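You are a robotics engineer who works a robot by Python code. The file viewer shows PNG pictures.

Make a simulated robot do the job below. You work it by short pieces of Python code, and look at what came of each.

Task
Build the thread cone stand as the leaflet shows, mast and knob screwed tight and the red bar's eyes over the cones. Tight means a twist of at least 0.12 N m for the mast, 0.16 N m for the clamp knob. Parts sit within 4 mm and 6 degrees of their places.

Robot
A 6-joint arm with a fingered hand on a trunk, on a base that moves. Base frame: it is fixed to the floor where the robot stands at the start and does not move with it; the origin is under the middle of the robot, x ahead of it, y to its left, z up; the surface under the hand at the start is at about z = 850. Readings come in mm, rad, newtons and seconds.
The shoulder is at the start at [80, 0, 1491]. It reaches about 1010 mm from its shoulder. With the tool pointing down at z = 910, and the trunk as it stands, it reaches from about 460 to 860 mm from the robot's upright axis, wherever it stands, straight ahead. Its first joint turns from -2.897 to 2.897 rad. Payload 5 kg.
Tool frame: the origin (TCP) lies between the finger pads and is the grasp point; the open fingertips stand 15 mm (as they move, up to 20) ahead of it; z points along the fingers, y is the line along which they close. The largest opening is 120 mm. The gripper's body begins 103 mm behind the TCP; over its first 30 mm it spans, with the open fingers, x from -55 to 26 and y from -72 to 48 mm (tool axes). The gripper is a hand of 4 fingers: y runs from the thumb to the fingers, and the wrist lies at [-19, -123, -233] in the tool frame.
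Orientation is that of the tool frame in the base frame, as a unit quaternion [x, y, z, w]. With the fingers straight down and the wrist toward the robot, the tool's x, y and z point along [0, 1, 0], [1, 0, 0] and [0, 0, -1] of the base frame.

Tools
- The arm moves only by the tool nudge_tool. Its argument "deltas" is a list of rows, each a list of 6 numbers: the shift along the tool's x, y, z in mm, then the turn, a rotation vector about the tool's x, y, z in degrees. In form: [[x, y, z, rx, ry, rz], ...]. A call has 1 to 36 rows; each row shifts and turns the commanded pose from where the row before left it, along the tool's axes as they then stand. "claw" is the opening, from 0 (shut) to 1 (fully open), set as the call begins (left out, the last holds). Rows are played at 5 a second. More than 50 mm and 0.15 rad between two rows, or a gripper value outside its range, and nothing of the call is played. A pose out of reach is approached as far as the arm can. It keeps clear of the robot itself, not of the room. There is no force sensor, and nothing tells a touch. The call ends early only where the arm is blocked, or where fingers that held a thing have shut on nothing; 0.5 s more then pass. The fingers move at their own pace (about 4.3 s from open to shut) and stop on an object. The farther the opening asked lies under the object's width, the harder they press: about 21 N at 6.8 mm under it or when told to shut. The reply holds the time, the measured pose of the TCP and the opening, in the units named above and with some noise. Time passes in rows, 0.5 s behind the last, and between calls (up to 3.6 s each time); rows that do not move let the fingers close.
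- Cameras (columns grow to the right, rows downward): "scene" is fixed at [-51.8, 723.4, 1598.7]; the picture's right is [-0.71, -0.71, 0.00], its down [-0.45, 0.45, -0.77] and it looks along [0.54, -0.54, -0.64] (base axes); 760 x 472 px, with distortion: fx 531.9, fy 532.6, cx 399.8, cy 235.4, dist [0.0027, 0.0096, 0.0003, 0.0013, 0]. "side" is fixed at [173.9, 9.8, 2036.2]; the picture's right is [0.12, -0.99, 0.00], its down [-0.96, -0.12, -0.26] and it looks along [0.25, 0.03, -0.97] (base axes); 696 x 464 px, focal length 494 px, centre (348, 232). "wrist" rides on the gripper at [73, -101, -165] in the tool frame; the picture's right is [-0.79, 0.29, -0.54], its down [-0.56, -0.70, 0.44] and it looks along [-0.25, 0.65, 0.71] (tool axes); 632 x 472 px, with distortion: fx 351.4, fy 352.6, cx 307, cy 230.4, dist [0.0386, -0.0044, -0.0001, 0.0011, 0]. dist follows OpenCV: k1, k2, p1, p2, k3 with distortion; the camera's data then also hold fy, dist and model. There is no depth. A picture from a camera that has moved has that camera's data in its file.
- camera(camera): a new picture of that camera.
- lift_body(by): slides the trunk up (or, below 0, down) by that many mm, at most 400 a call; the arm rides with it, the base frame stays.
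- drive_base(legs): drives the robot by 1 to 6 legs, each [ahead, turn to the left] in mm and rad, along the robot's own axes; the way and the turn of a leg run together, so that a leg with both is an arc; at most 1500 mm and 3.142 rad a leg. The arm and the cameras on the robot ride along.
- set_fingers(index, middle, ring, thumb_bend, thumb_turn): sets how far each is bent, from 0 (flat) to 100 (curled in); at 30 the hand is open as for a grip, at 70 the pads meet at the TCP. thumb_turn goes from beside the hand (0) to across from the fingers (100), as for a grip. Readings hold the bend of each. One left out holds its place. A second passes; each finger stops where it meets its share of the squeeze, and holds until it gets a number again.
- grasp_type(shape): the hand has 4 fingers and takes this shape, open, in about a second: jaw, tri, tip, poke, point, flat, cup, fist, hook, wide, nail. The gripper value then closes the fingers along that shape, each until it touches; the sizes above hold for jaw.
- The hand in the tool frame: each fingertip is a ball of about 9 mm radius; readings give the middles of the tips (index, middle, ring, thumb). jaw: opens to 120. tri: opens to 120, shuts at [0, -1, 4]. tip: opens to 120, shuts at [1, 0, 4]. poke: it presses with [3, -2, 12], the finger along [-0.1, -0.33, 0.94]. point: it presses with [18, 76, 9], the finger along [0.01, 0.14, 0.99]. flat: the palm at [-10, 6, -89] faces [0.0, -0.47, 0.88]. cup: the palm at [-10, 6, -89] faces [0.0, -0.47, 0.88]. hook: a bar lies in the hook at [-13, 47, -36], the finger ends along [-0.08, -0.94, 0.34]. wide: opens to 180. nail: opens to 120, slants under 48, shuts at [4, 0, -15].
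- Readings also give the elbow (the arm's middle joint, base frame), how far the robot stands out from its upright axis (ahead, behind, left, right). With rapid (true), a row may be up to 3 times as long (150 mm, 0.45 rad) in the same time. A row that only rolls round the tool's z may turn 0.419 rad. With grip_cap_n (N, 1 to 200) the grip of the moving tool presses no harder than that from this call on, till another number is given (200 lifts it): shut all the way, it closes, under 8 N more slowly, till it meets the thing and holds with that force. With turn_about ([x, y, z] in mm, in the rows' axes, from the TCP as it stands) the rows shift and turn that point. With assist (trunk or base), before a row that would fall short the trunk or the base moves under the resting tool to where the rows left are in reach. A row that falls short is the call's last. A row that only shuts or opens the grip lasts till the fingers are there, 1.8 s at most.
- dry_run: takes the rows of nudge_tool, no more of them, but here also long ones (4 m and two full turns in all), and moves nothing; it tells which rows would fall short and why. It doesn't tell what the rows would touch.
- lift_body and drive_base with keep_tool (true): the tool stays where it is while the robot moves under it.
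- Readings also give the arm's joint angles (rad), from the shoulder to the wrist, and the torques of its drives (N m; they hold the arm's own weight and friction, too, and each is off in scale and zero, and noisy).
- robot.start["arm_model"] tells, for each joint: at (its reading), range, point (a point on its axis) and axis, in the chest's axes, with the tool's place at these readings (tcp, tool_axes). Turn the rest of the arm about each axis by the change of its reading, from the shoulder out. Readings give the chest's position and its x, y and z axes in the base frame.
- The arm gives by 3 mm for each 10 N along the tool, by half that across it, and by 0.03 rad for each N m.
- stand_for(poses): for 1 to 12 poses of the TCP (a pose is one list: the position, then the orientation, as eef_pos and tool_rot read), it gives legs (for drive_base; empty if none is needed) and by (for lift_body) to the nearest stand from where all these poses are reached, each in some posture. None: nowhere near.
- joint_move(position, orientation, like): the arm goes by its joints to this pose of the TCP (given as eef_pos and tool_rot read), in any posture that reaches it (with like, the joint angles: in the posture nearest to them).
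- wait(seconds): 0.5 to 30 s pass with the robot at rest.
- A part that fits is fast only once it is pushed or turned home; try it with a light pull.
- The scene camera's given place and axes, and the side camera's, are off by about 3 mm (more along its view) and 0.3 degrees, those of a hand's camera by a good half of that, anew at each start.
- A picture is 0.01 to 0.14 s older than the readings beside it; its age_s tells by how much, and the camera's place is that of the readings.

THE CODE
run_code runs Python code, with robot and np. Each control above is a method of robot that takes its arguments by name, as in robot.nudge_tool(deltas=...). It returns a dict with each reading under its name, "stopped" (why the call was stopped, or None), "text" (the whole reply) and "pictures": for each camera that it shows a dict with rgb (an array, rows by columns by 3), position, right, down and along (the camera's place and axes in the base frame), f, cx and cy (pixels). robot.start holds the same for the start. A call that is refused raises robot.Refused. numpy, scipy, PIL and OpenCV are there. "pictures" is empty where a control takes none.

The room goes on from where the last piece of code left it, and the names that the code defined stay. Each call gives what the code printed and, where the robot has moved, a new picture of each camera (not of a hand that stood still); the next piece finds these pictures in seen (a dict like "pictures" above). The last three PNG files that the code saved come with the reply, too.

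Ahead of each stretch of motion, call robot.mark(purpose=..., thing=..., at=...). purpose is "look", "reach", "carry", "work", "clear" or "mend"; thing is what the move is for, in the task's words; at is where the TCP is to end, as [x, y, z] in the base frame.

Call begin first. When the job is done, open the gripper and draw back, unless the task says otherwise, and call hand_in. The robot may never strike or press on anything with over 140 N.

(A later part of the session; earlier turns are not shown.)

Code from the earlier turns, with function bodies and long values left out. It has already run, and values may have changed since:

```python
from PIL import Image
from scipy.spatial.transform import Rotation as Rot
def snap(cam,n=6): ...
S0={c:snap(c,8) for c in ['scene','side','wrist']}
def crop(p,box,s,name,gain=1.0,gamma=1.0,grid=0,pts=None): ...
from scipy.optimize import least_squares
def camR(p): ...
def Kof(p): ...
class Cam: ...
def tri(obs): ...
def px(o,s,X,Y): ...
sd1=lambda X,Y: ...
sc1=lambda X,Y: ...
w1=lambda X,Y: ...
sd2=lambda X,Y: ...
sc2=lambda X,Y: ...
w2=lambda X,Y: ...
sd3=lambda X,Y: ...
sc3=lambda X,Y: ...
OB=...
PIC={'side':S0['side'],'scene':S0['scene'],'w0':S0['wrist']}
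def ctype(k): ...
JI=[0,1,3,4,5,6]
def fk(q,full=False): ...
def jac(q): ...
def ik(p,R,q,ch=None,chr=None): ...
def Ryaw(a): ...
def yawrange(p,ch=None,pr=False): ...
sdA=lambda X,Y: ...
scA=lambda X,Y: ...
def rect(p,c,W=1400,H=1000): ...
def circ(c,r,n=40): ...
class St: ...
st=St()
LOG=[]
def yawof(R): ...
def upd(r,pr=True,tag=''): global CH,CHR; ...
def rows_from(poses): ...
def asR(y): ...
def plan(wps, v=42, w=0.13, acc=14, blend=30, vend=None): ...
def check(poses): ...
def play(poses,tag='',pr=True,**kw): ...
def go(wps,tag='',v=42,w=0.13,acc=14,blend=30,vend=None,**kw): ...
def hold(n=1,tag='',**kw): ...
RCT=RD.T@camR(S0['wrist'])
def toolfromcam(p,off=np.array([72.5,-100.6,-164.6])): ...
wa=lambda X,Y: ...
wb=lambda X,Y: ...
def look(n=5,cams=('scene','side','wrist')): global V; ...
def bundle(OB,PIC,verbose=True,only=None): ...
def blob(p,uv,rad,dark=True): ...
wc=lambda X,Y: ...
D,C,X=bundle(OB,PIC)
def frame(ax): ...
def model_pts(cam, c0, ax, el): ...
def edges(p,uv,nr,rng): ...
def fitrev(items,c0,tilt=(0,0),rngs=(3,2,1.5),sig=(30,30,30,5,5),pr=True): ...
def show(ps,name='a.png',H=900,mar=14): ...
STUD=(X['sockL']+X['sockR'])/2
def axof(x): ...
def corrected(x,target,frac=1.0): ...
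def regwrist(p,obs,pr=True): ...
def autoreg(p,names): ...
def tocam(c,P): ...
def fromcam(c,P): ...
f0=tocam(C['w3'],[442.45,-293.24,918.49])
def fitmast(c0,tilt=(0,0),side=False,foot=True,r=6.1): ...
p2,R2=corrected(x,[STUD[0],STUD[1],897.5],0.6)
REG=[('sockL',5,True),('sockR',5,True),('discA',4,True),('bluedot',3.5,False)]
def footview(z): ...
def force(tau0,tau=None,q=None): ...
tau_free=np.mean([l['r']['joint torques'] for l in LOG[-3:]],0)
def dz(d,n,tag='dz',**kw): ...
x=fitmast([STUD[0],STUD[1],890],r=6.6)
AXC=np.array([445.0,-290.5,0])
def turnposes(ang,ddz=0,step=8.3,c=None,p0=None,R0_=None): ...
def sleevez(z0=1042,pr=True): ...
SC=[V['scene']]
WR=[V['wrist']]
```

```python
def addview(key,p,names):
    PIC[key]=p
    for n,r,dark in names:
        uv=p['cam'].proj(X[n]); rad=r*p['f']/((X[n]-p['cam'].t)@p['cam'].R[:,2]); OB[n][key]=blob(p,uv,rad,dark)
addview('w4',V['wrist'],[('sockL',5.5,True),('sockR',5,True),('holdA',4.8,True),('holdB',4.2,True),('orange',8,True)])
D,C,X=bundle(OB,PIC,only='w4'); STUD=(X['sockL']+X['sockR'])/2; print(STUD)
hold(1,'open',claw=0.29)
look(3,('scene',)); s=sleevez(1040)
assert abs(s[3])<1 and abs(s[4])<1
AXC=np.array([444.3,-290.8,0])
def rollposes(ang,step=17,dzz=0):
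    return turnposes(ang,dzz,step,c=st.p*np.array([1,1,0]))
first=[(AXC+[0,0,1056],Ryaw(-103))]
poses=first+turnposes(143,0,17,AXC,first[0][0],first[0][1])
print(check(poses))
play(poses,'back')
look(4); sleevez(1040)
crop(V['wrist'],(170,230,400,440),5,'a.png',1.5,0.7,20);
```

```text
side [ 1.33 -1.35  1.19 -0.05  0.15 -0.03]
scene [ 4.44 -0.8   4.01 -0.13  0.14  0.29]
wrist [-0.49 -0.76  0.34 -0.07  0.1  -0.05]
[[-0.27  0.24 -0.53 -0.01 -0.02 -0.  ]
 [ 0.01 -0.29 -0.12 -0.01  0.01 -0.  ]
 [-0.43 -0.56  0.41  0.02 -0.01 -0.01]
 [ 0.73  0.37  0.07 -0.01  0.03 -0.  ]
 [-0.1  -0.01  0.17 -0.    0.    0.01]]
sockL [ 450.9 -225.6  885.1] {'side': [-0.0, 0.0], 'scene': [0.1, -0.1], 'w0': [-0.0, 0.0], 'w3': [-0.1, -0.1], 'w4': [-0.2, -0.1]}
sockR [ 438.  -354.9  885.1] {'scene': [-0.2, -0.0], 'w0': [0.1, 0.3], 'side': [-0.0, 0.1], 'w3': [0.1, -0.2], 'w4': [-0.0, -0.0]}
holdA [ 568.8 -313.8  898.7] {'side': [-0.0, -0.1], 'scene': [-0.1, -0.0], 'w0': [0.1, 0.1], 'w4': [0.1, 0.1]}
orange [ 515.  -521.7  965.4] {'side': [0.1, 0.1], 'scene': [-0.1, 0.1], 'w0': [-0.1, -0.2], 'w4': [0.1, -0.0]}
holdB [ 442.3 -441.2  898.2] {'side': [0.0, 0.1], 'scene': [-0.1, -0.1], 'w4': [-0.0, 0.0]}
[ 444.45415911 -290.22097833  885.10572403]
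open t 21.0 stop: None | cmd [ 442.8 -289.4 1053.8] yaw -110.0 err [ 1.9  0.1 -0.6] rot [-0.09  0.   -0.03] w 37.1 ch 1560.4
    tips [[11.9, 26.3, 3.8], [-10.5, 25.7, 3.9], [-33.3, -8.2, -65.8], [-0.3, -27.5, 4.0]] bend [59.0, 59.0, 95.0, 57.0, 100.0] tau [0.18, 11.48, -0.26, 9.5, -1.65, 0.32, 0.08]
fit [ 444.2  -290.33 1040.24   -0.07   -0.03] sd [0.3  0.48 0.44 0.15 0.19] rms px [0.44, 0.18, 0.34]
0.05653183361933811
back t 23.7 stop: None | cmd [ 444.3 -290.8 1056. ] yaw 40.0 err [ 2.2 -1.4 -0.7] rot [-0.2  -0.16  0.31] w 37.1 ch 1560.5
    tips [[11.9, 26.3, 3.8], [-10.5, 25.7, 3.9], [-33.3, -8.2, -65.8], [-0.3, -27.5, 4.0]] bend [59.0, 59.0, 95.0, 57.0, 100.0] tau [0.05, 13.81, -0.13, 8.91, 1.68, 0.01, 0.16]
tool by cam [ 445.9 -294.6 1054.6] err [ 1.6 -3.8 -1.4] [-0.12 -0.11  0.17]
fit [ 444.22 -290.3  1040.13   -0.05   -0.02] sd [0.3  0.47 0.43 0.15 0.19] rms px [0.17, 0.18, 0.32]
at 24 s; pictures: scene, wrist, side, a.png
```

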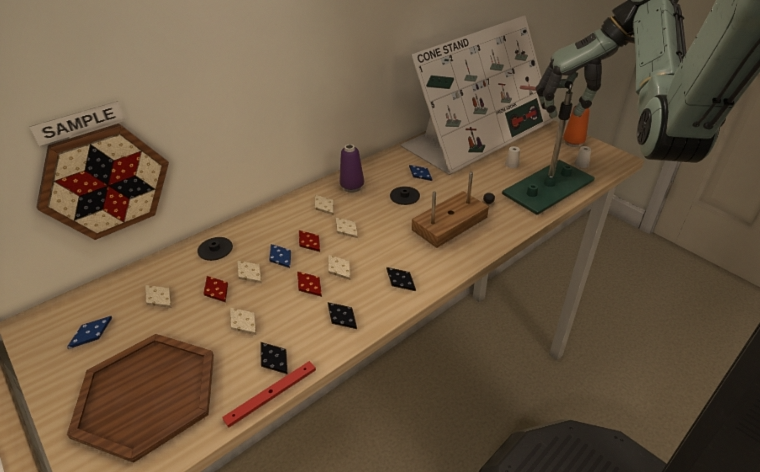

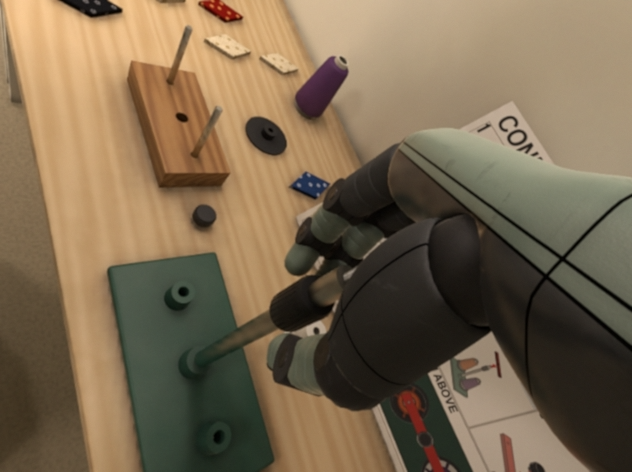

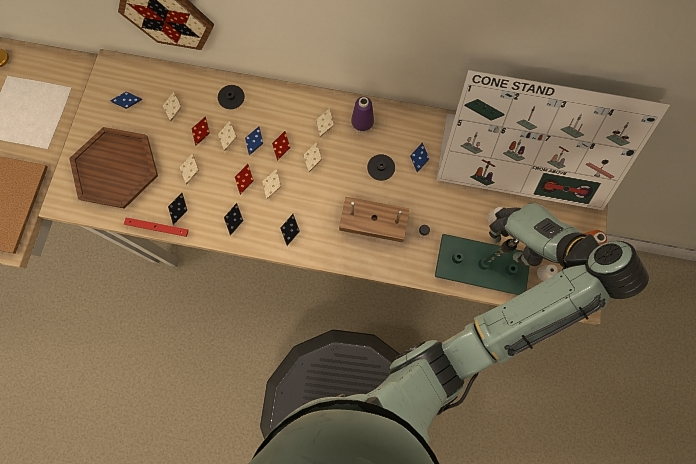

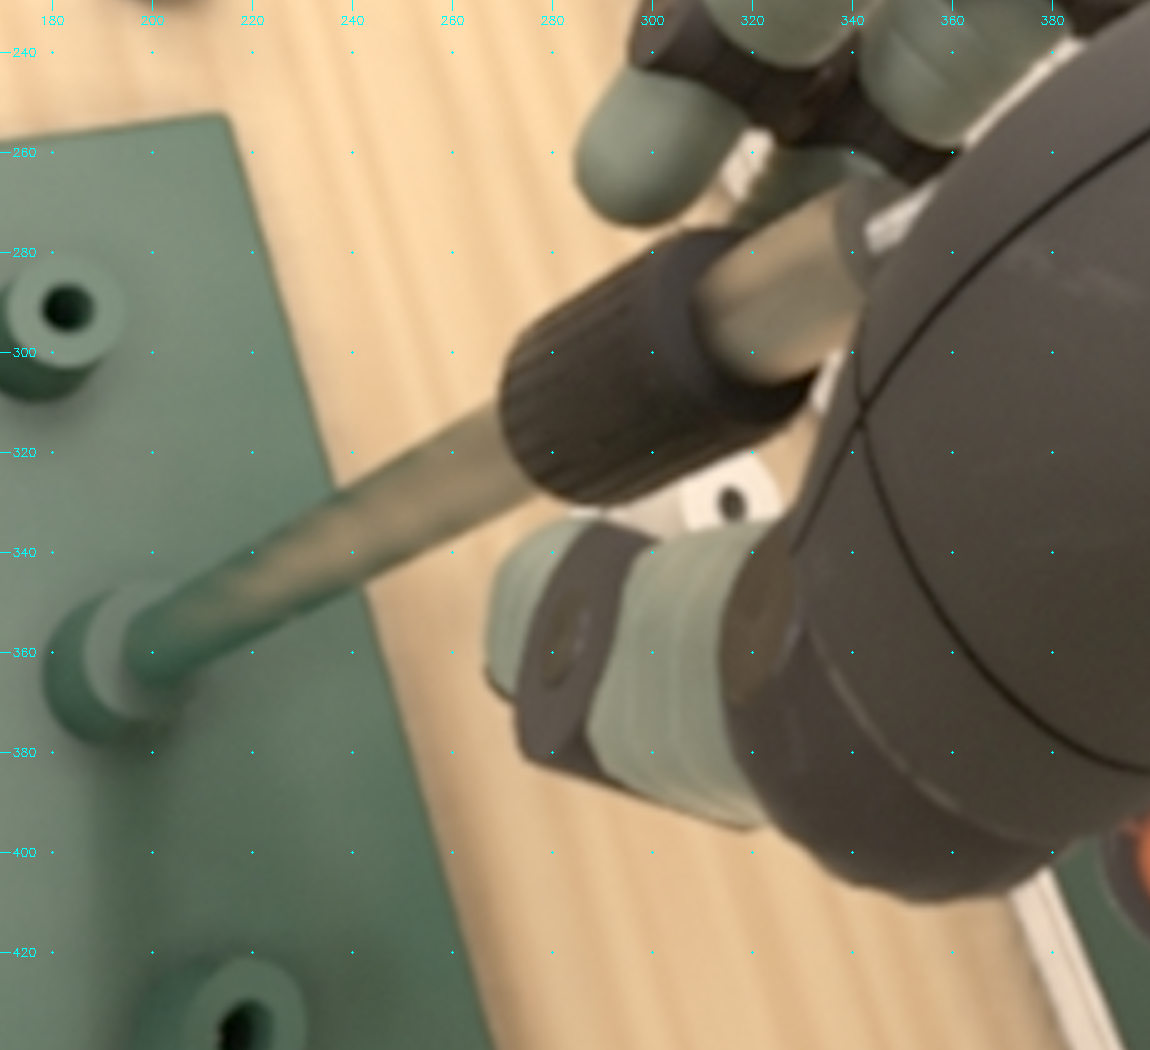

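```python
OFF=np.array([72.6,-100.8,-164.6])
def regwrist(p,obs,pr=True):
    sig=np.array([.8,.8,.8,.04,.04,.04]); Xs=np.array([o[0] for o in obs]); U=np.array([o[1] for o in obs])
    s=least_squares(lambda d:np.r_[d/sig,(Cam(p,D['wrist']+d).proj(Xs)-U).ravel()/0.3],np.zeros(6),loss='soft_l1')
    p['cam']=Cam(p,D['wrist']+s.x); c=Cam(p,s.x); tR=c.R@RCT.T; tp=c.t-tR@OFF; p['tool']=(tp,tR)
    if pr: print('reg',s.x.round(2),(p['cam'].proj(Xs)-U).round(1).tolist(),'tool',tp.round(1),'-cmd',(tp-p['cmd'][0]).round(1))
REG2=[('sockL',5,True),('sockR',5,True),('discA',4,True)]
autoreg(V['wrist'],REG2); tp,tR=V['wrist']['tool']; print('mast in tool',tR.T@(np.r_[STUD[:2],tp[2]]-tp))
w=V['wrist']; x=fitrev([(w,('s',2,28,11.2,11.2,(1,-1))),(w,('c',0,11.2,-80,80)),(V['scene'],('c',0,11.2,-70,70)),(V['scene'],('s',-100,-8,6.6,6.6,(1,-1)))],[STUD[0],STUD[1],1040],sig=(5,5,5,.1,.1)); show([w,V['scene']])
print('mast in tool',tR.T@(x[:3]-tp))
for l in LOG:
    r=l['r']; p,R=fk(np.array(r['joint angles'])); p=np.array(r['chest axes']).T@p+r['chest position']
    print(l['tag'],(np.array(r['eef_pos'])-l['p']).round(1),(p-l['p']).round(1),r['chest position'],r['chest axes'][2],r['robot x, y, heading'])
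```

```text
reg [-0.87 -1.83  0.35  0.01 -0.02 -0.01] [[-0.2, -0.1], [0.2, -0.0], [-0.2, 0.1]] tool [ 446.  -292.4 1054.7] -cmd [ 1.7 -1.6 -1.3]
mast in tool [ 2.63211396  0.25494834 -0.00704055]
fit [ 444.12 -290.44 1040.26   -0.04    0.02] sd [0.17 0.12 0.28 0.1  0.1 ] rms px [1.44, 0.4, 0.19, 0.34]
mast in tool [ 2.71756347 -0.13813252 14.41873873]
 [0. 0. 0.] [1.3 0.1 0.2] [0.6, 0.2, 1491.3] [0.0001, -0.0001, 1.0] [0.3, -2.8, 0.004]
 [-0.2 -0.4  0.7] [ 0.4 -0.2  0.2] [-0.3, -0.1, 1560.9] [0.0001, -0.0001, 1.0] [0.3, -2.8, 0.004]
 [ 0.7 -1.1 -0. ] [ 0.3 -0.3  0.7] [-0.6, -0.0, 1560.9] [-0.0001, -0.0001, 1.0] [0.3, -2.8, 0.004]
over mast [1.2 0.7 0.3] [0.9 1.  0.2] [-0.4, -0.0, 1561.0] [0.0001, 0.0, 1.0] [0.3, -2.8, 0.004]
down [ 0.  -1.  -1.9] [ 0.2  0.2 -0.6] [-0.5, 0.1, 1560.9] [0.0, 0.0, 1.0] [0.3, -2.8, 0.004]
shut [-0.5 -0.7 -1.9] [ 0.5  0.  -1.3] [-0.4, 0.1, 1560.9] [0.0001, 0.0, 1.0] [0.3, -2.8, 0.004]
carry [-1.1 -0.9 -2.1] [-1.6 -0.2 -0.3] [-0.2, -0.1, 1560.9] [0.0002, -0.0002, 1.0] [0.3, -2.8, 0.004]
over stud [-0.1  0.3 -0. ] [-1.   0.3  1.1] [-0.4, -0.0, 1561.0] [0.0001, -0.0001, 1.0] [0.3, -2.8, 0.004]
onto stud [ 1.4 -0.1  1.4] [-0.3  0.1  0.8] [-0.3, -0.2, 1560.9] [0.0002, -0.0002, 1.0] [0.3, -2.8, 0.004]
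dz [ 0.1 -0.3  1.4] [-0.6  0.2  2.1] [-0.7, 0.1, 1561.0] [-0.0001, 0.0, 1.0] [0.3, -2.8, 0.004]
turn1 [1.9 0.9 0.3] [1.4 0.5 2.2] [-0.5, 0.1, 1560.7] [-0.0002, 0.0003, 1.0] [0.3, -2.8, 0.004]
open [ 1.9  0.1 -0.6] [0.9 0.6 0.5] [-0.3, 0.3, 1560.4] [0.0, 0.0, 1.0] [0.3, -2.8, 0.004]
back [ 2.2 -1.4 -0.7] [ 2.1 -0.3 -0.9] [-0.1, 0.0, 1560.5] [0.0002, -0.0003, 1.0] [0.3, -2.8, 0.004]
at 24 s; pictures: a.png
```

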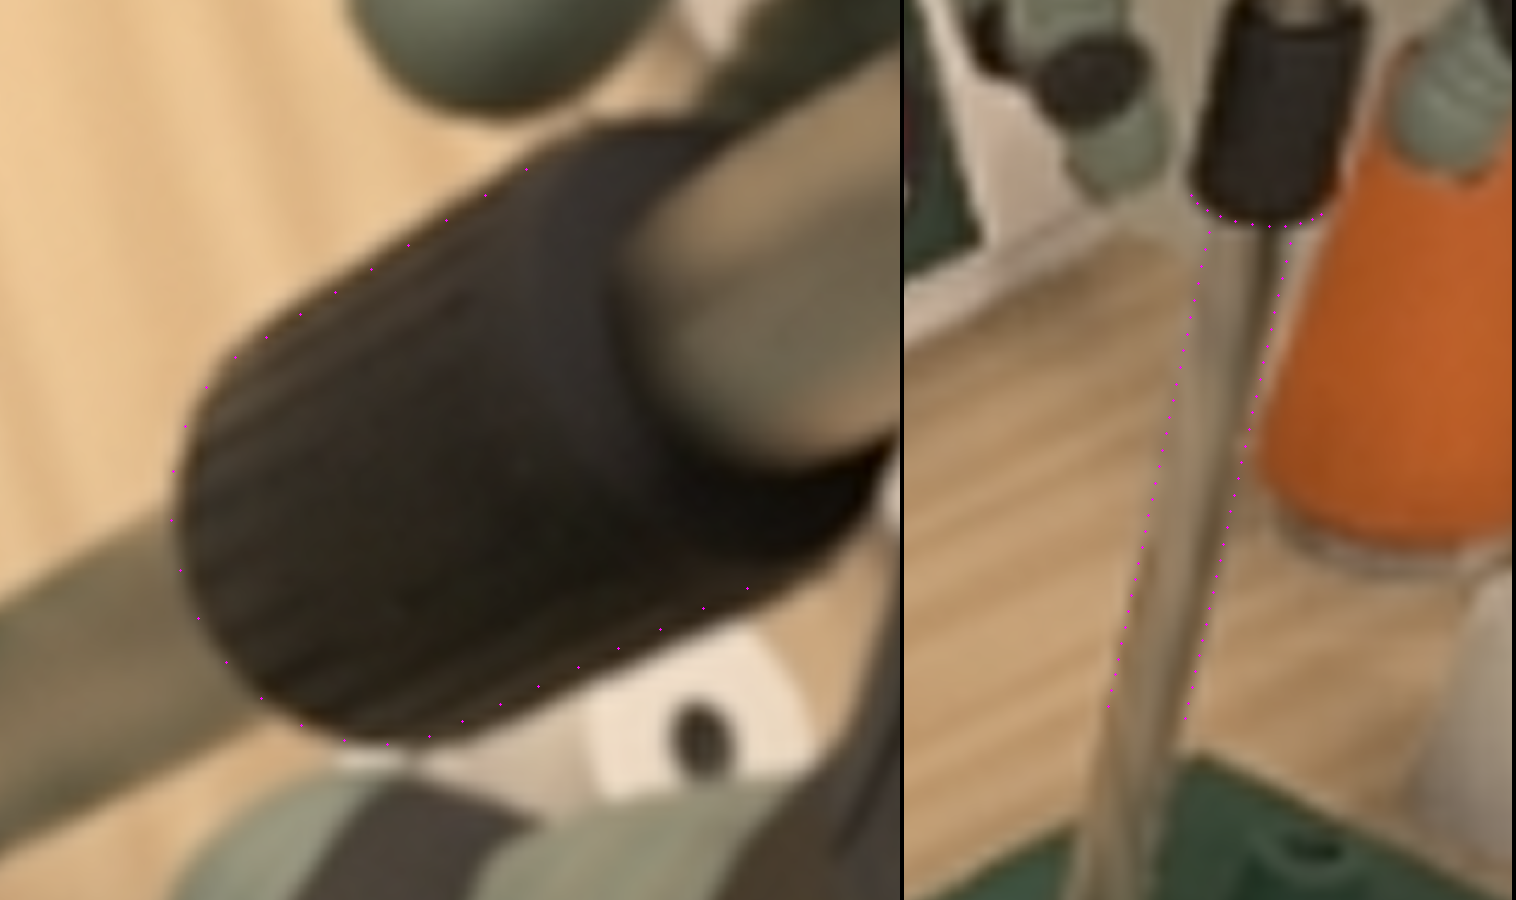

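```python
def fkpos(r=None):
    r=st.r if r is None else r; p,R=fk(np.array(r['joint angles'])); return np.array(r['chest axes']).T@p+r['chest position']
def tipcentre(r=None):
    t=np.array((st.r if r is None else r)['fingertips'])[[0,1,3],:2]
    A=2*(t[1:]-t[0]); b=(t[1:]**2).sum(1)-(t[0]**2).sum(); c=np.linalg.solve(A,b); return c.round(1),round(np.linalg.norm(t[0]-c),1)
def sleevez(z0=1040,pr=False):
    x=fitrev([(V['scene'],('c',0,11.6,-50,50)),(V['scene'],('s',-140,-8,6.6,6.6,(1,-1)))],[STUD[0],STUD[1],z0],sig=(.3,.3,10,.1,.1),rngs=(2,1.5,1),pr=pr); return x
def basecheck():
    sc=V['scene']; return [np.round(np.array(blob(sc,sc['cam'].proj(X[n]),2))-np.array(blob(S0['scene'],sc['cam'].proj(X[n]),2)),2).tolist() for n in('sockL','sockR')]
pp=st.p+[-1.5,1.5,1.0]
play([(pp,st.R)]*5,'grip',claw=0,grip_cap_n=12); print(tipcentre(),fkpos().round(1))
look(3); autoreg(V['wrist'],REG2)
play(rollposes(-153,15),'turn2'); print(tipcentre(),fkpos().round(1))
REGB=[('sockL',5.5,True),('sockR',5,True),('holdA',4.8,True),('holdB',4.2,True),('orange',8,True)]
look(5); autoreg(V['wrist'],REGB); print('sleeve',sleevez().round(2),basecheck())
```

```text
grip t 25.1 stop: None | cmd [ 442.8 -289.3 1057. ] yaw 40.0 err [ 1.9 -0.4  0.4] rot [-0.06  0.15  0.1 ] w 20.4 ch 1560.4
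    tips [[11.9, 16.3, 5.6], [-11.0, 18.3, 5.1], [-33.3, -8.2, -65.8], [0.0, -22.0, 2.9]] bend [65.0, 64.0, 95.0, 62.0, 100.0] tau [0.29, 13.29, 0.16, 8.94, 1.52, 0.11, 0.08]
(array([-1.1, -0.7]), np.float64(21.4)) [ 444.1 -288.7 1056.8]
tool by cam [ 442.  -290.2 1057.4] err [-0.8 -0.9  0.4] [-0.01  0.04 -0.03]
reg [ 0.48 -0.5   1.7   0.01 -0.   -0.02] [[-0.0, -0.1], [0.3, -0.0], [-0.4, 0.1]] tool [ 443.8 -289.5 1056.7] -cmd [ 1.  -0.2 -0.3]
turn2 t 28.2 stop: None | cmd [ 442.8 -289.3 1057. ] yaw -113.0 err [ 2.7 -0.4 -0.8] rot [-0.29  0.29 -0.43] w 17.6 ch 1560.5
    tips [[11.5, 14.8, 5.3], [-10.8, 17.3, 3.8], [-33.1, -5.3, -78.2], [0.0, -19.9, 2.9]] bend [66.0, 66.0, 100.0, 64.0, 100.0] tau [1.33, 11.35, -0.01, 9.22, -2.95, -0.54, -0.13]
(array([-1.5, -0.2]), np.float64(19.8)) [ 445.2 -289.6 1057.2]
tool by cam [ 445.5 -289.4 1056.4] err [ 2.7 -0.1 -0.6] [-0.3   0.14 -0.48]
reg [ 0.92 -0.22  0.24  0.    0.01  0.02] [[-0.2, 0.0], [-0.2, -0.0], [0.1, 0.1], [0.1, -0.0], [0.4, -0.1]] tool [ 444.5 -289.9 1056.8] -cmd [ 1.7 -0.6 -0.2]
sleeve [ 444.06 -290.35 1039.57    0.      0.  ] [[0.01, -0.02], [0.04, 0.08]]
at 28 s; pictures: scene, wrist, side
```

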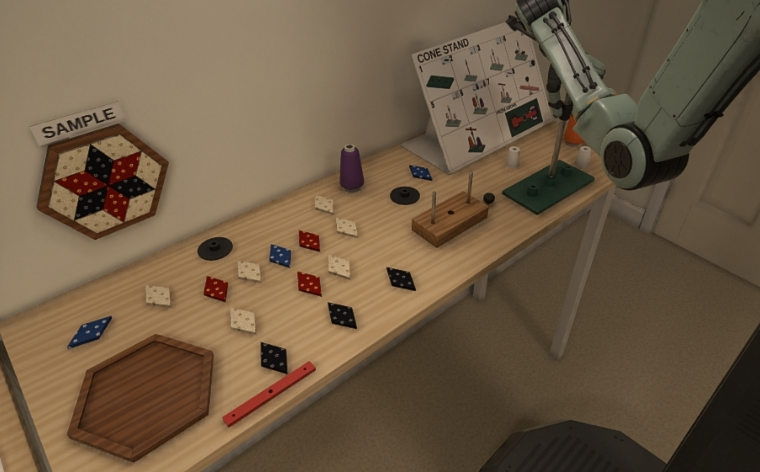

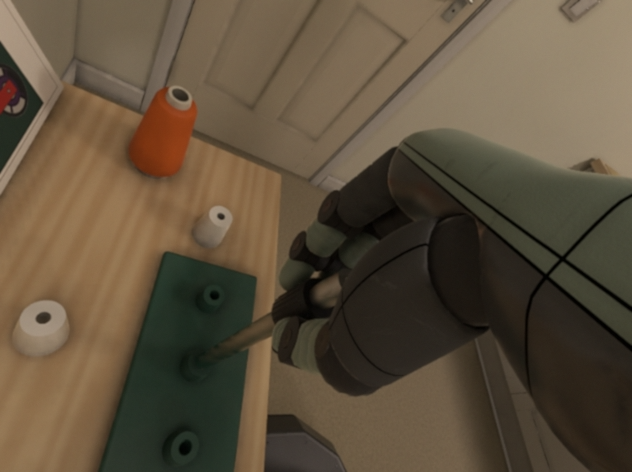

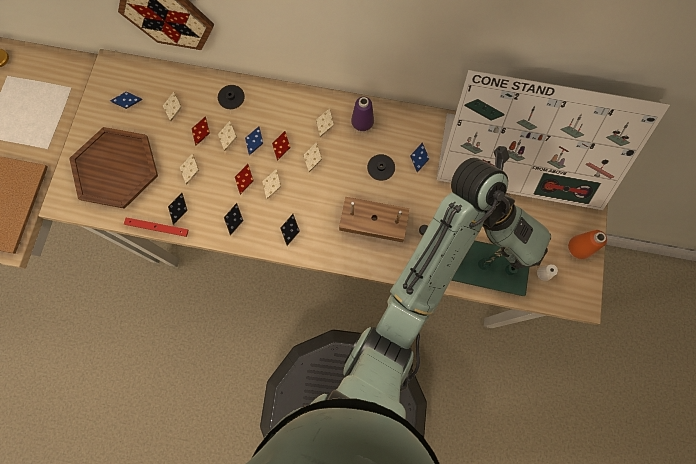

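```python
HZ=[1040.15,1039.57]
def stroke(ang=153,cap=12,op=0.28,tag='',dzz=-0.5):
    pp=st.p+[0,0,dzz]; R1=Rot.from_euler('z',7,degrees=True).as_matrix()@st.R
    play([(st.p,st.R),(pp,R1)]+turnposes(ang-7,0,18,pp*np.array([1,1,0]),pp,R1),tag+' back',claw=op)
    play([(st.p,st.R)]+rollposes(-ang,15),tag+' turn',claw=0,grip_cap_n=cap); print('   ',tipcentre(),fkpos().round(1))
for k in range(3):
    stroke(tag='s%d'%(k+3))
    look(5,('scene','wrist')); autoreg(V['wrist'],REGB); s=sleevez(HZ[-1]-0.5); HZ.append(s[2]); b=basecheck(); print('SLEEVE',s.round(2),b)
    if HZ[-2]-HZ[-1]<0.25 or np.abs(b).max()>0.5: break
footview(888)
```

```text
s3 back t 32.2 stop: None | cmd [ 442.8 -289.3 1056.5] yaw 40.0 err [ 1.2 -0.8 -0.7] rot [-0.1  -0.21  0.1 ] w 33.7 ch 1560.8
    tips [[12.5, 24.6, 5.0], [-12.0, 26.1, 4.8], [-33.2, -7.7, -65.8], [0.3, -27.2, 2.7]] bend [59.0, 59.0, 95.0, 58.0, 100.0] tau [0.24, 13.82, -0.04, 8.72, 1.57, 0.02, 0.13]
s3 turn t 36.3 stop: None | cmd [ 442.8 -289.3 1056.5] yaw -113.0 err [ 4.1 -1.6 -1.3] rot [-0.38 -0.16 -0.07] w 12.1 ch 1560.6
    tips [[11.0, 13.7, 4.9], [-11.3, 15.6, 4.9], [-33.8, -5.0, -77.4], [0.8, -18.5, 4.3]] bend [66.0, 65.0, 100.0, 65.0, 100.0] tau [1.47, 9.89, -0.04, 8.81, -2.6, -0.72, -0.19]
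    (array([-1.4, -0.1]), np.float64(18.5)) [ 446.3 -290.2 1056. ]
tool by cam [ 445.7 -291.4 1056.7] err [ 2.9 -2.1  0.2] [-0.29 -0.3  -0.16]
reg [ 0.25  0.87  0.19 -0.01  0.01  0.02] [[-0.4, 0.0], [-0.1, 0.1], [0.1, 0.1], [0.1, -0.1], [0.2, -0.0]] tool [ 444.9 -290.8 1056.3] -cmd [ 2.1 -1.5 -0.2]
SLEEVE [ 444.03 -290.35 1038.92   -0.02   -0.01] [[0.0, -0.0], [0.04, 0.15]]
s4 back t 40.2 stop: None | cmd [ 442.8 -289.3 1056. ] yaw 40.0 err [-0.4  1.3  1. ] rot [-0.21  0.1  -0.05] w 34.3 ch 1561.4
    tips [[11.5, 26.5, 5.0], [-12.7, 26.7, 5.4], [-33.3, -7.7, -64.8], [-0.1, -27.3, 3.0]] bend [59.0, 59.0, 95.0, 58.0, 100.0] tau [0.04, 13.92, -0.15, 8.78, 1.55, 0.04, 0.12]
s4 turn t 44.5 stop: None | cmd [ 442.8 -289.3 1056. ] yaw -113.0 err [ 3.4 -1.6 -0.2] rot [-0.29 -0.29 -0.18] w 17.2 ch 1560.8
    tips [[11.1, 14.4, 5.0], [-11.1, 16.6, 3.9], [-33.1, -5.5, -77.6], [0.9, -18.8, 2.7]] bend [67.0, 65.0, 100.0, 64.0, 100.0] tau [1.44, 10.43, -0.12, 8.89, -2.89, -0.62, -0.17]
    (array([-1.5,  0.1]), np.float64(19.1)) [ 446.7 -290.3 1055.8]
tool by cam [ 445.8 -289.3 1056.1] err [3.  0.  0.1] [-0.16 -0.3  -0.14]
reg [-0.03 -0.54  0.93 -0.    0.01  0.06] [[-0.5, 0.0], [-0.2, -0.0], [0.1, -0.1], [0.1, 0.1], [0.4, -0.0]] tool [ 445.3 -290.3 1055.7] -cmd [ 2.5 -1.  -0.3]
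SLEEVE [ 444.   -290.36 1038.45   -0.     -0.  ] [[0.03, -0.02], [0.06, 0.08]]
s5 back t 48.2 stop: None | cmd [ 442.8 -289.3 1055.5] yaw 40.0 err [ 1.4 -0.9 -0.4] rot [-0.15 -0.06  0.31] w 32.9 ch 1560.2
    tips [[10.8, 26.2, 4.6], [-11.2, 26.1, 5.2], [-32.7, -8.7, -65.6], [0.4, -26.3, 2.6]] bend [58.0, 58.0, 95.0, 59.0, 100.0] tau [0.18, 13.82, -0.22, 8.73, 1.56, 0.03, 0.14]
s5 turn t 52.1 stop: None | cmd [ 442.8 -289.3 1055.5] yaw -113.0 err [ 2.6 -1.8 -0.5] rot [-0.25 -0.07 -0.43] w 15.2 ch 1559.6
    tips [[10.7, 13.7, 4.7], [-10.7, 14.8, 3.9], [-32.6, -4.9, -77.3], [1.4, -19.1, 3.6]] bend [66.0, 66.0, 100.0, 63.0, 100.0] tau [1.71, 9.92, -0.09, 8.99, -2.53, -0.5, -0.12]
    (array([-0.8, -0.8]), np.float64(18.5)) [ 446.9 -290.4 1054.5]
tool by cam [ 445.4 -290.1 1055.7] err [ 2.6 -0.8  0.2] [-0.35 -0.09 -0.57]
reg [0.04 0.31 1.01 0.   0.   0.  ] [[-0.1, -0.1], [-0.2, 0.0], [0.3, 0.2], [-0.1, -0.1], [0.1, -0.1]] tool [ 444.6 -290.5 1054.9] -cmd [ 1.8 -1.2 -0.6]
SLEEVE [ 444.13 -290.33 1037.78    0.02    0.01] [[0.05, 0.01], [0.07, -0.04]]
at 52 s; pictures: scene, wrist, side, b.png
```

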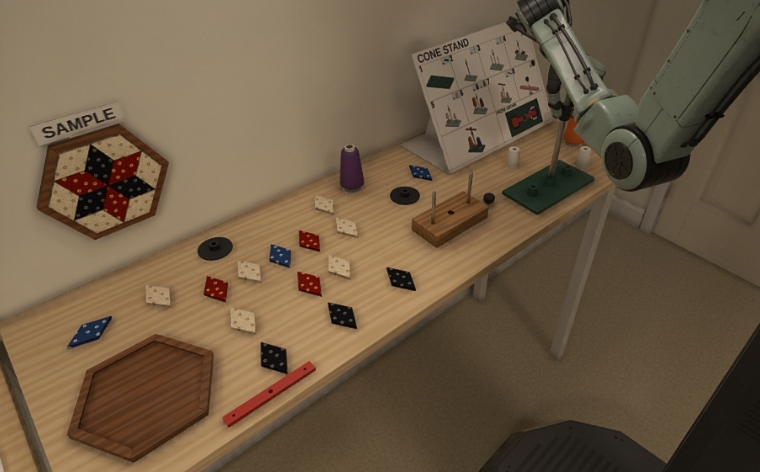

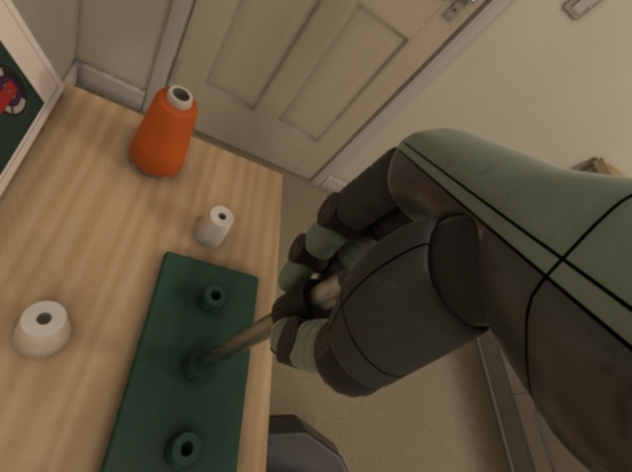

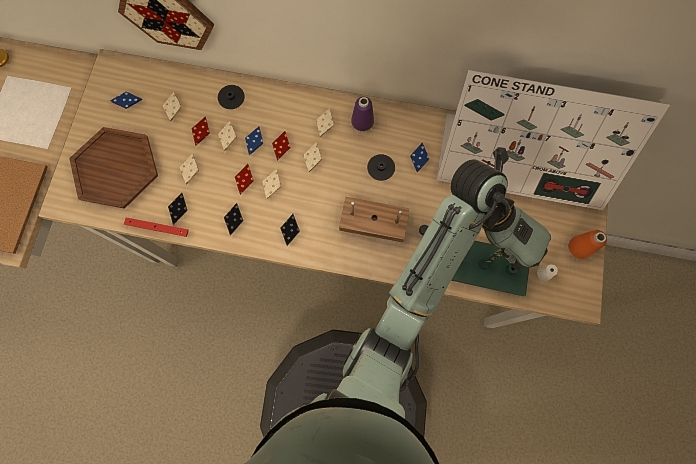

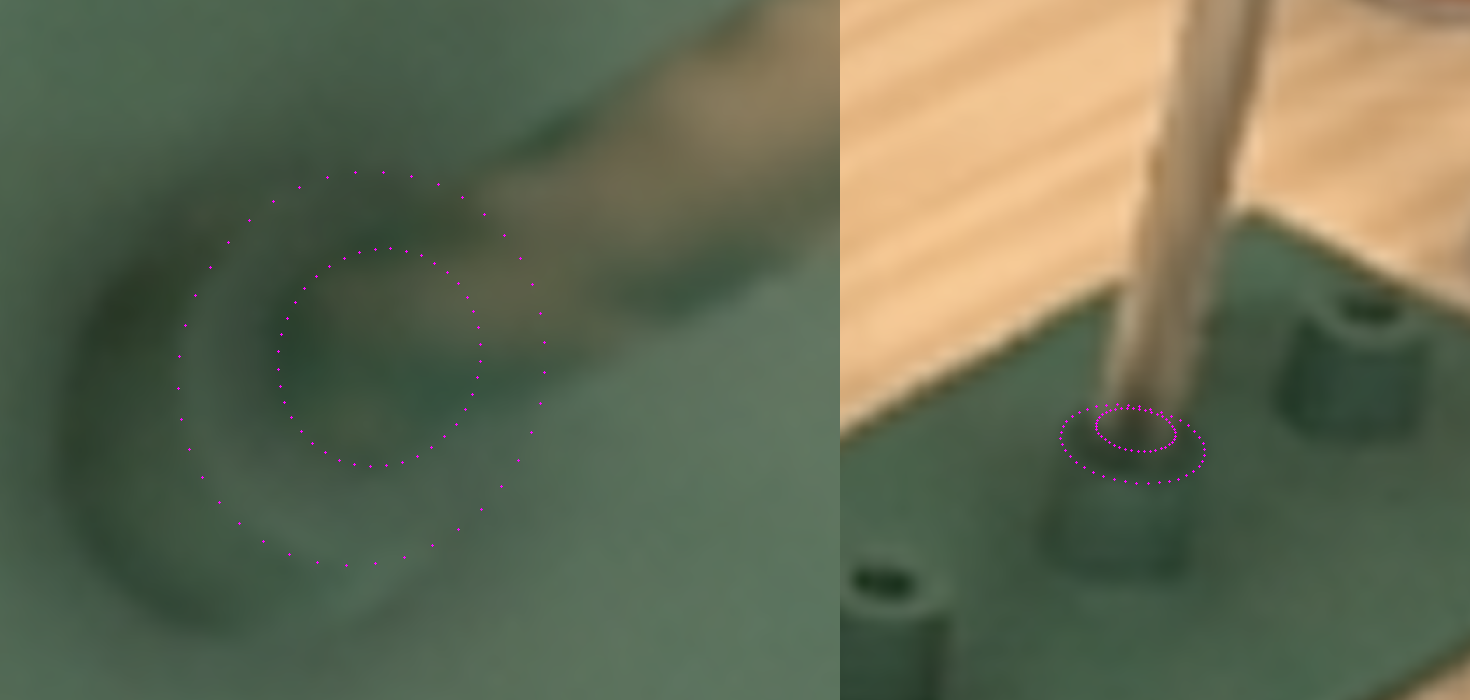

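```python
tauB=np.array([0.2, 11.5, 0, 9.5, -1.68, 0.27, 0.09])
def wrench(tau0,tau=None,q=None):
    tau=st.tau if tau is None else np.array(tau); J=jac(st.q if q is None else q); J[:3]/=1000; d=(tau-np.array(tau0))[JI]
    return np.linalg.solve(-J.T,d).round(2)
for l in LOG:
    if 'turn' in l['tag']: print(l['tag'],wrench(tauB,l['r']['joint torques'],np.array(l['r']['joint angles'])))
def stroke(ang=153,cap=12,op=0.28,tag='',dzz=-0.5,sh=np.zeros(3)):
    pp=np.r_[PAX,st.p[2]+dzz]; R1=Rot.from_euler('z',7,degrees=True).as_matrix()@st.R
    play([(st.p,st.R),(pp,R1)]+turnposes(ang-7,0,18,pp*np.array([1,1,0]),pp,R1),tag+' back',claw=op)
    ps=[(st.p,st.R)]+rollposes(-ang,15); ps[-1]=(ps[-1][0]+sh,ps[-1][1])
    play(ps,tag+' turn',claw=0,grip_cap_n=cap); print('   ',tipcentre(),fkpos().round(1),'wrench',wrench(tauB))
PAX=np.array([442.2,-289.2])
for k in range(3):
    stroke(tag='s%d'%(k+6),sh=np.array([-0.5,0.2,-0.3]),dzz=-0.3)
    look(5,('scene','wrist')); autoreg(V['wrist'],REGB); s=sleevez(HZ[-1]-0.5); HZ.append(s[2]); b=basecheck(); print('SLEEVE',s.round(2),b)
    if HZ[-2]-HZ[-1]<0.3 or np.abs(b).max()>0.5: break
footview(886)
```

```text
turn1 [-2.34  2.47  3.32 -0.27 -0.36  0.28]
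turn2 [ 0.85  1.09 -2.44  0.07 -1.18  0.49]
s3 turn [ 2.95  0.57 -0.58  0.03 -0.68  0.21]
s4 turn [ 1.99  0.88 -1.17  0.18 -0.99  0.34]
s5 turn [ 3.53  1.16 -0.31 -0.01 -0.32  0.06]
s6 back t 56.1 stop: None | cmd [ 442.2 -289.2 1055.2] yaw 40.0 err [2.1 0.8 0. ] rot [-0.26 -0.01  0.1 ] w 36.1 ch 1561.4
    tips [[11.2, 24.9, 4.0], [-11.2, 26.1, 4.6], [-33.3, -7.8, -65.2], [-0.4, -27.0, 3.1]] bend [59.0, 59.0, 95.0, 58.0, 100.0] tau [0.33, 14.13, 0.02, 8.89, 1.51, 0.03, 0.13]
s6 turn t 60.4 stop: None | cmd [ 441.7 -289.  1054.9] yaw -113.0 err [ 2.5 -0.4 -1.1] rot [-0.41 -0.27 -0.32] w 16.7 ch 1559.4
    tips [[11.7, 14.8, 4.1], [-11.4, 16.2, 4.5], [-32.7, -5.3, -78.6], [1.4, -18.1, 2.5]] bend [66.0, 66.0, 100.0, 64.0, 100.0] tau [0.89, 9.85, -0.19, 8.79, -2.49, -0.68, -0.17]
    (array([-0.8,  0.6]), np.float64(18.9)) [ 444.4 -289.  1053.1] wrench [ 2.43 -0.59 -0.31  0.26 -0.7   0.2 ]
tool by cam [ 443.8 -289.2 1054.3] err [ 2.1 -0.2 -0.6] [-0.31 -0.2  -0.31]
reg [-0.56 -0.45 -0.17  0.03 -0.01 -0.01] [[-0.0, -0.0], [-0.4, -0.1], [0.3, 0.6], [-0.1, -0.1], [0.0, -0.3]] tool [ 444.3 -289.7 1054.3] -cmd [ 2.6 -0.7 -0.6]
SLEEVE [ 443.48 -290.38 1037.21   -0.07   -0.03] [[0.17, -0.08], [0.19, 0.15]]
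s7 back t 64.2 stop: None | cmd [ 442.2 -289.2 1054.6] yaw 40.0 err [ 2.5 -0.6 -0.8] rot [ 0.06 -0.15  0.1 ] w 35.4 ch 1559.5
    tips [[11.1, 25.7, 4.4], [-11.1, 25.5, 4.0], [-32.3, -8.2, -66.6], [0.2, -27.0, 3.4]] bend [59.0, 59.0, 95.0, 58.0, 100.0] tau [0.14, 13.19, -0.07, 9.03, 1.57, 0.04, 0.18]
s7 turn t 68.5 stop: None | cmd [ 441.7 -289.  1054.3] yaw -113.0 err [ 3.5 -1.2 -1.6] rot [-0.02 -0.11 -0.32] w 15.4 ch 1561.0
    tips [[11.7, 15.6, 4.1], [-11.2, 16.7, 3.6], [-32.6, -4.6, -78.5], [0.7, -18.7, 2.5]] bend [66.0, 65.0, 100.0, 64.0, 100.0] tau [1.12, 9.76, -0.15, 8.5, -2.49, -0.79, -0.12]
    (array([-0.5,  0.6]), np.float64(19.3)) [ 445.3 -289.1 1054.3] wrench [ 1.96 -0.05  0.19  0.13 -0.85  0.37]
tool by cam [ 444.8 -289.7 1053.1] err [ 3.1 -0.7 -1.2] [-0.07 -0.13 -0.38]
reg [ 0.13 -0.25 -0.47  0.    0.    0.02] [[-0.2, 0.1], [-0.2, -0.1], [0.1, 0.1], [0.0, -0.1], [0.2, -0.2]] tool [ 444.8 -289.8 1053.7] -cmd [ 3.1 -0.8 -0.6]
SLEEVE [ 444.06 -290.35 1036.71   -0.01   -0.  ] [[0.02, 0.02], [0.1, 0.08]]
s8 back t 72.5 stop: None | cmd [ 442.2 -289.2 1054. ] yaw 40.0 err [1.  0.7 0.7] rot [-0.1  -0.21 -0.21] w 34.5 ch 1560.5
    tips [[10.5, 26.3, 5.4], [-10.9, 25.9, 4.2], [-33.5, -7.4, -65.4], [0.6, -26.5, 3.9]] bend [59.0, 59.0, 95.0, 59.0, 100.0] tau [0.08, 13.98, -0.12, 8.84, 1.56, 0.06, 0.15]
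s8 turn t 76.5 stop: None | cmd [ 441.7 -289.  1053.7] yaw -113.0 err [ 3.7 -0.3  0.6] rot [-0.25 -0.07 -0.32] w 13.8 ch 1560.3
    tips [[12.3, 14.4, 5.4], [-10.6, 17.8, 4.6], [-33.4, -4.5, -77.5], [0.9, -18.7, 3.8]] bend [66.0, 65.0, 100.0, 65.0, 100.0] tau [0.89, 9.6, -0.1, 8.51, -2.15, -0.93, -0.2]
    (array([-1.4,  0.6]), np.float64(19.5)) [ 445.4 -290.4 1053.7] wrench [ 2.21 -0.64  0.1  -0.1  -0.72  0.29]
tool by cam [ 443.9 -290.3 1053. ] err [ 2.2 -1.3 -0.7] [-0.29 -0.28 -0.3 ]
reg [-0.17 -0.17 -0.95  0.02 -0.01 -0.  ] [[-0.1, 0.0], [-0.2, -0.0], [0.2, 0.6], [0.1, -0.2], [-0.0, -0.3]] tool [ 444.4 -290.1 1053.7] -cmd [ 2.7 -1.1 -0. ]
SLEEVE [ 443.44 -290.38 1036.35   -0.06   -0.03] [[0.2, -0.13], [0.26, 0.13]]
at 77 s; pictures: scene, wrist, side, b.png
```

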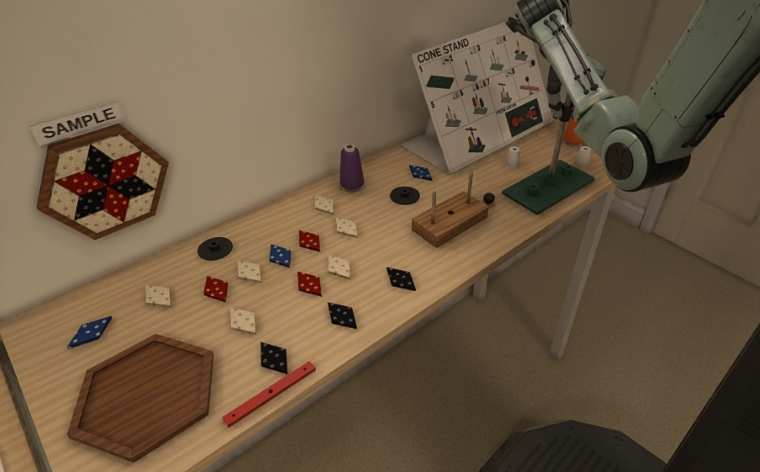

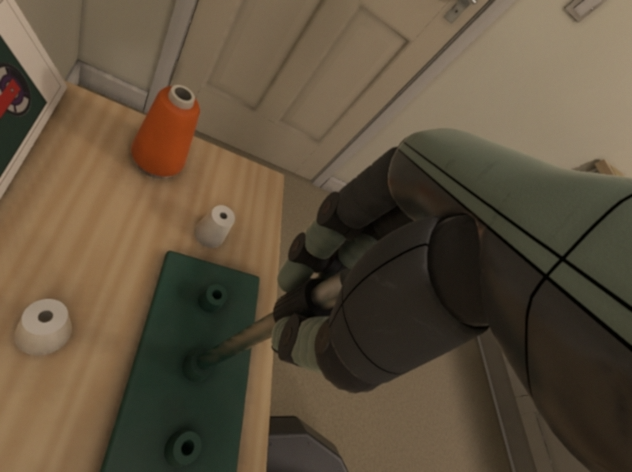

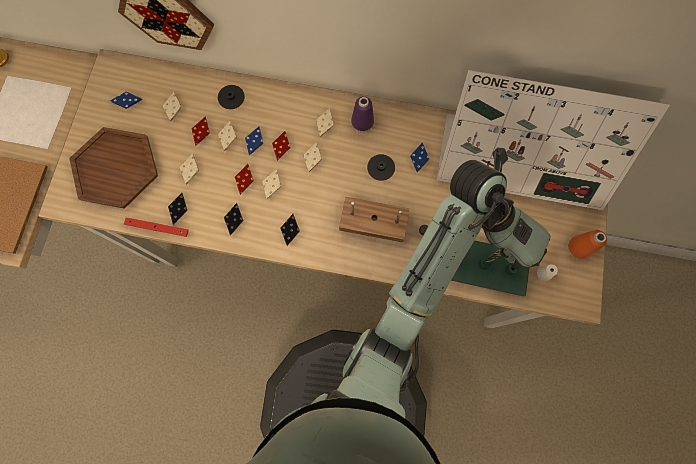

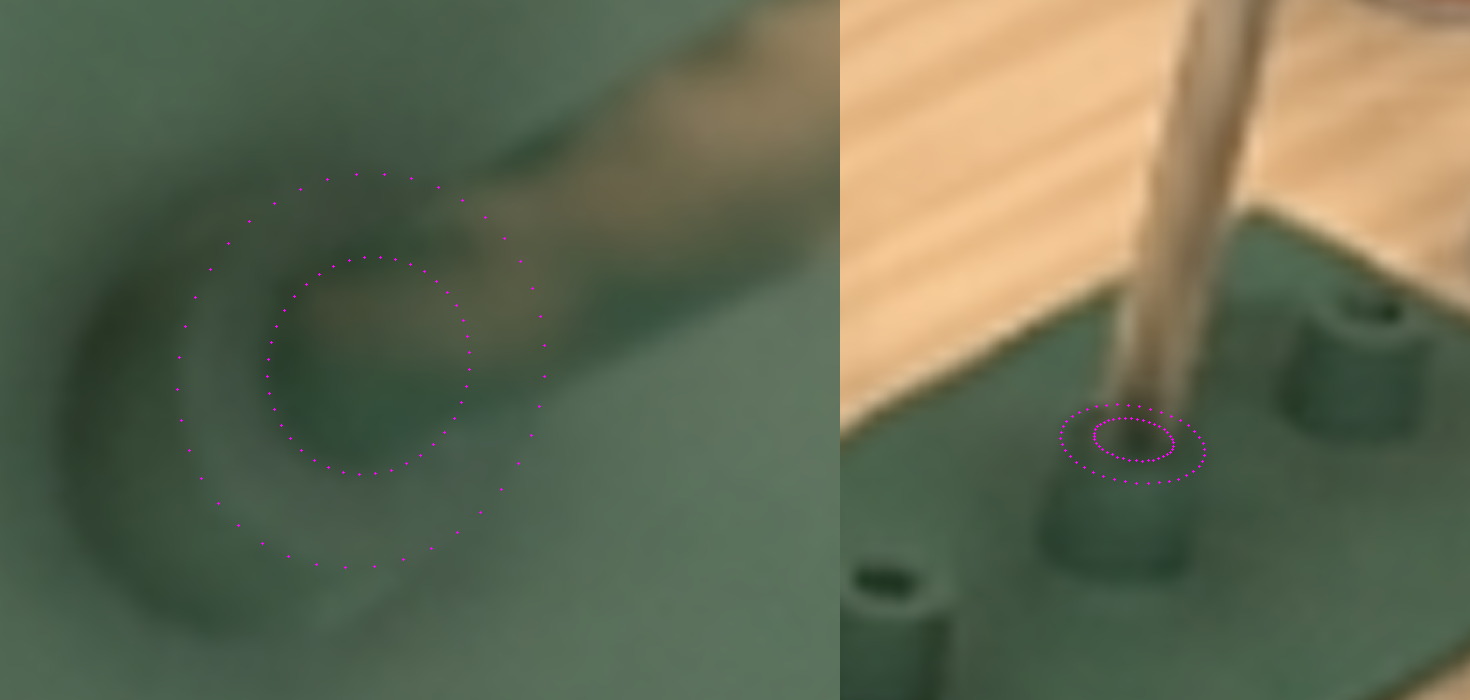

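```python
def swingback(ang=153,op=0.28,dzz=0,tag='back'):
    pp=np.r_[PAX,st.p[2]+dzz]; R1=Rot.from_euler('z',7,degrees=True).as_matrix()@st.R
    play([(st.p,st.R),(pp,R1)]+turnposes(ang-7,0,18,pp*np.array([1,1,0]),pp,R1),tag,claw=op)
KN=[]
def piece(ang,cap=None,first=False,step=15):
    kw=dict(claw=0,grip_cap_n=cap) if first else {}
    play(([(st.p,st.R)] if first else [])+rollposes(-ang,step),'piece',**kw)
    look(6,('scene','wrist')); s=sleevez(HZ[-1]); b=basecheck(); print('   SLEEVE',s.round(2),b,tipcentre()); KN.append(V['wrist']); return s,b
def knshow(L,box=(262,262,342,332),g=3.0):
    Image.fromarray(np.hstack([crop(p,box,min(8,1700/len(L)/(box[2]-box[0])),None,g,0.8,10) for p in L])).save('a.png')
PAX=np.array([442.4,-289.2])
swingback(dzz=-0.2)
for k in range(3):
    s,b=piece(51,8,k==0)
    if np.abs(b).max()>0.7: break
HZ.append(s[2]); print(wrench(tauB)); knshow(KN)
```

```text
back t 80.4 stop: None | cmd [ 442.4 -289.2 1053.5] yaw 40.0 err [ 1.1  1.1 -1.2] rot [-0.1  -0.21 -0.05] w 34.8 ch 1561.6
    tips [[11.3, 26.2, 4.9], [-11.0, 25.9, 5.2], [-33.6, -8.5, -66.4], [-0.5, -26.5, 3.2]] bend [58.0, 59.0, 95.0, 57.0, 100.0] tau [0.13, 13.81, 0.1, 8.84, 1.55, 0.02, 0.14]
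piece t 82.9 stop: None | cmd [ 442.4 -289.2 1053.5] yaw -11.0 err [ 1.6 -0.3 -1.7] rot [0.25 0.06 0.29] w 13.7 ch 1561.5
    tips [[12.7, 14.0, 4.8], [-10.8, 17.3, 5.3], [-33.5, -4.3, -77.6], [-0.1, -18.9, 4.6]] bend [66.0, 64.0, 100.0, 65.0, 100.0] tau [1.2, 10.44, 0.06, 11.1, 0.4, 0.79, -0.04]
tool by cam [ 442.2 -289.3 1052.2] err [-0.2 -0.1 -1.3] [0.3  0.08 0.21]
   SLEEVE [ 443.95 -290.36 1036.12   -0.04   -0.02] [[0.16, 0.54], [0.17, 0.01]] (array([-1.2,  0.5]), np.float64(19.4))
piece t 84.3 stop: None | cmd [ 442.4 -289.2 1053.5] yaw -62.0 err [ 2.5  0.7 -1.4] rot [ 0.06 -0.22 -0.23] w 14.1 ch 1560.9
    tips [[12.7, 14.0, 4.8], [-10.8, 17.3, 5.3], [-33.5, -4.3, -77.6], [0.3, -19.0, 2.4]] bend [66.0, 65.0, 100.0, 64.0, 100.0] tau [1.13, 9.34, 0.0, 10.86, -1.71, 0.6, -0.08]
tool by cam [ 443.  -287.5 1052.8] err [ 0.6  1.7 -0.7] [ 0.07 -0.08 -0.25]
   SLEEVE [ 444.   -290.35 1034.28   -0.06   -0.03] [[0.17, 0.59], [0.15, 0.0]] (array([-1.2,  0.4]), np.float64(19.4))
piece t 85.6 stop: None | cmd [ 442.4 -289.2 1053.5] yaw -113.0 err [ 2.8 -1.5  0.1] rot [-0.22  0.05 -0.54] w 13.5 ch 1560.2
    tips [[11.5, 13.9, 5.5], [-11.3, 16.5, 4.6], [-33.5, -4.3, -77.6], [1.0, -18.8, 3.8]] bend [66.0, 65.0, 100.0, 64.0, 100.0] tau [1.21, 11.09, 0.03, 9.49, -2.6, -0.71, -0.16]
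tool by cam [ 445.5 -290.4 1052. ] err [ 3.1 -1.2 -1.5] [-0.09 -0.08 -0.47]
   SLEEVE [ 443.97 -290.36 1035.64   -0.02   -0.01] [[0.08, 0.0], [0.12, 0.1]] (array([-1.6,  0.1]), np.float64(19.1))
[ 2.08  0.26 -2.89 -0.17 -0.78  0.31]
at 86 s; pictures: scene, wrist, side, a.png
```

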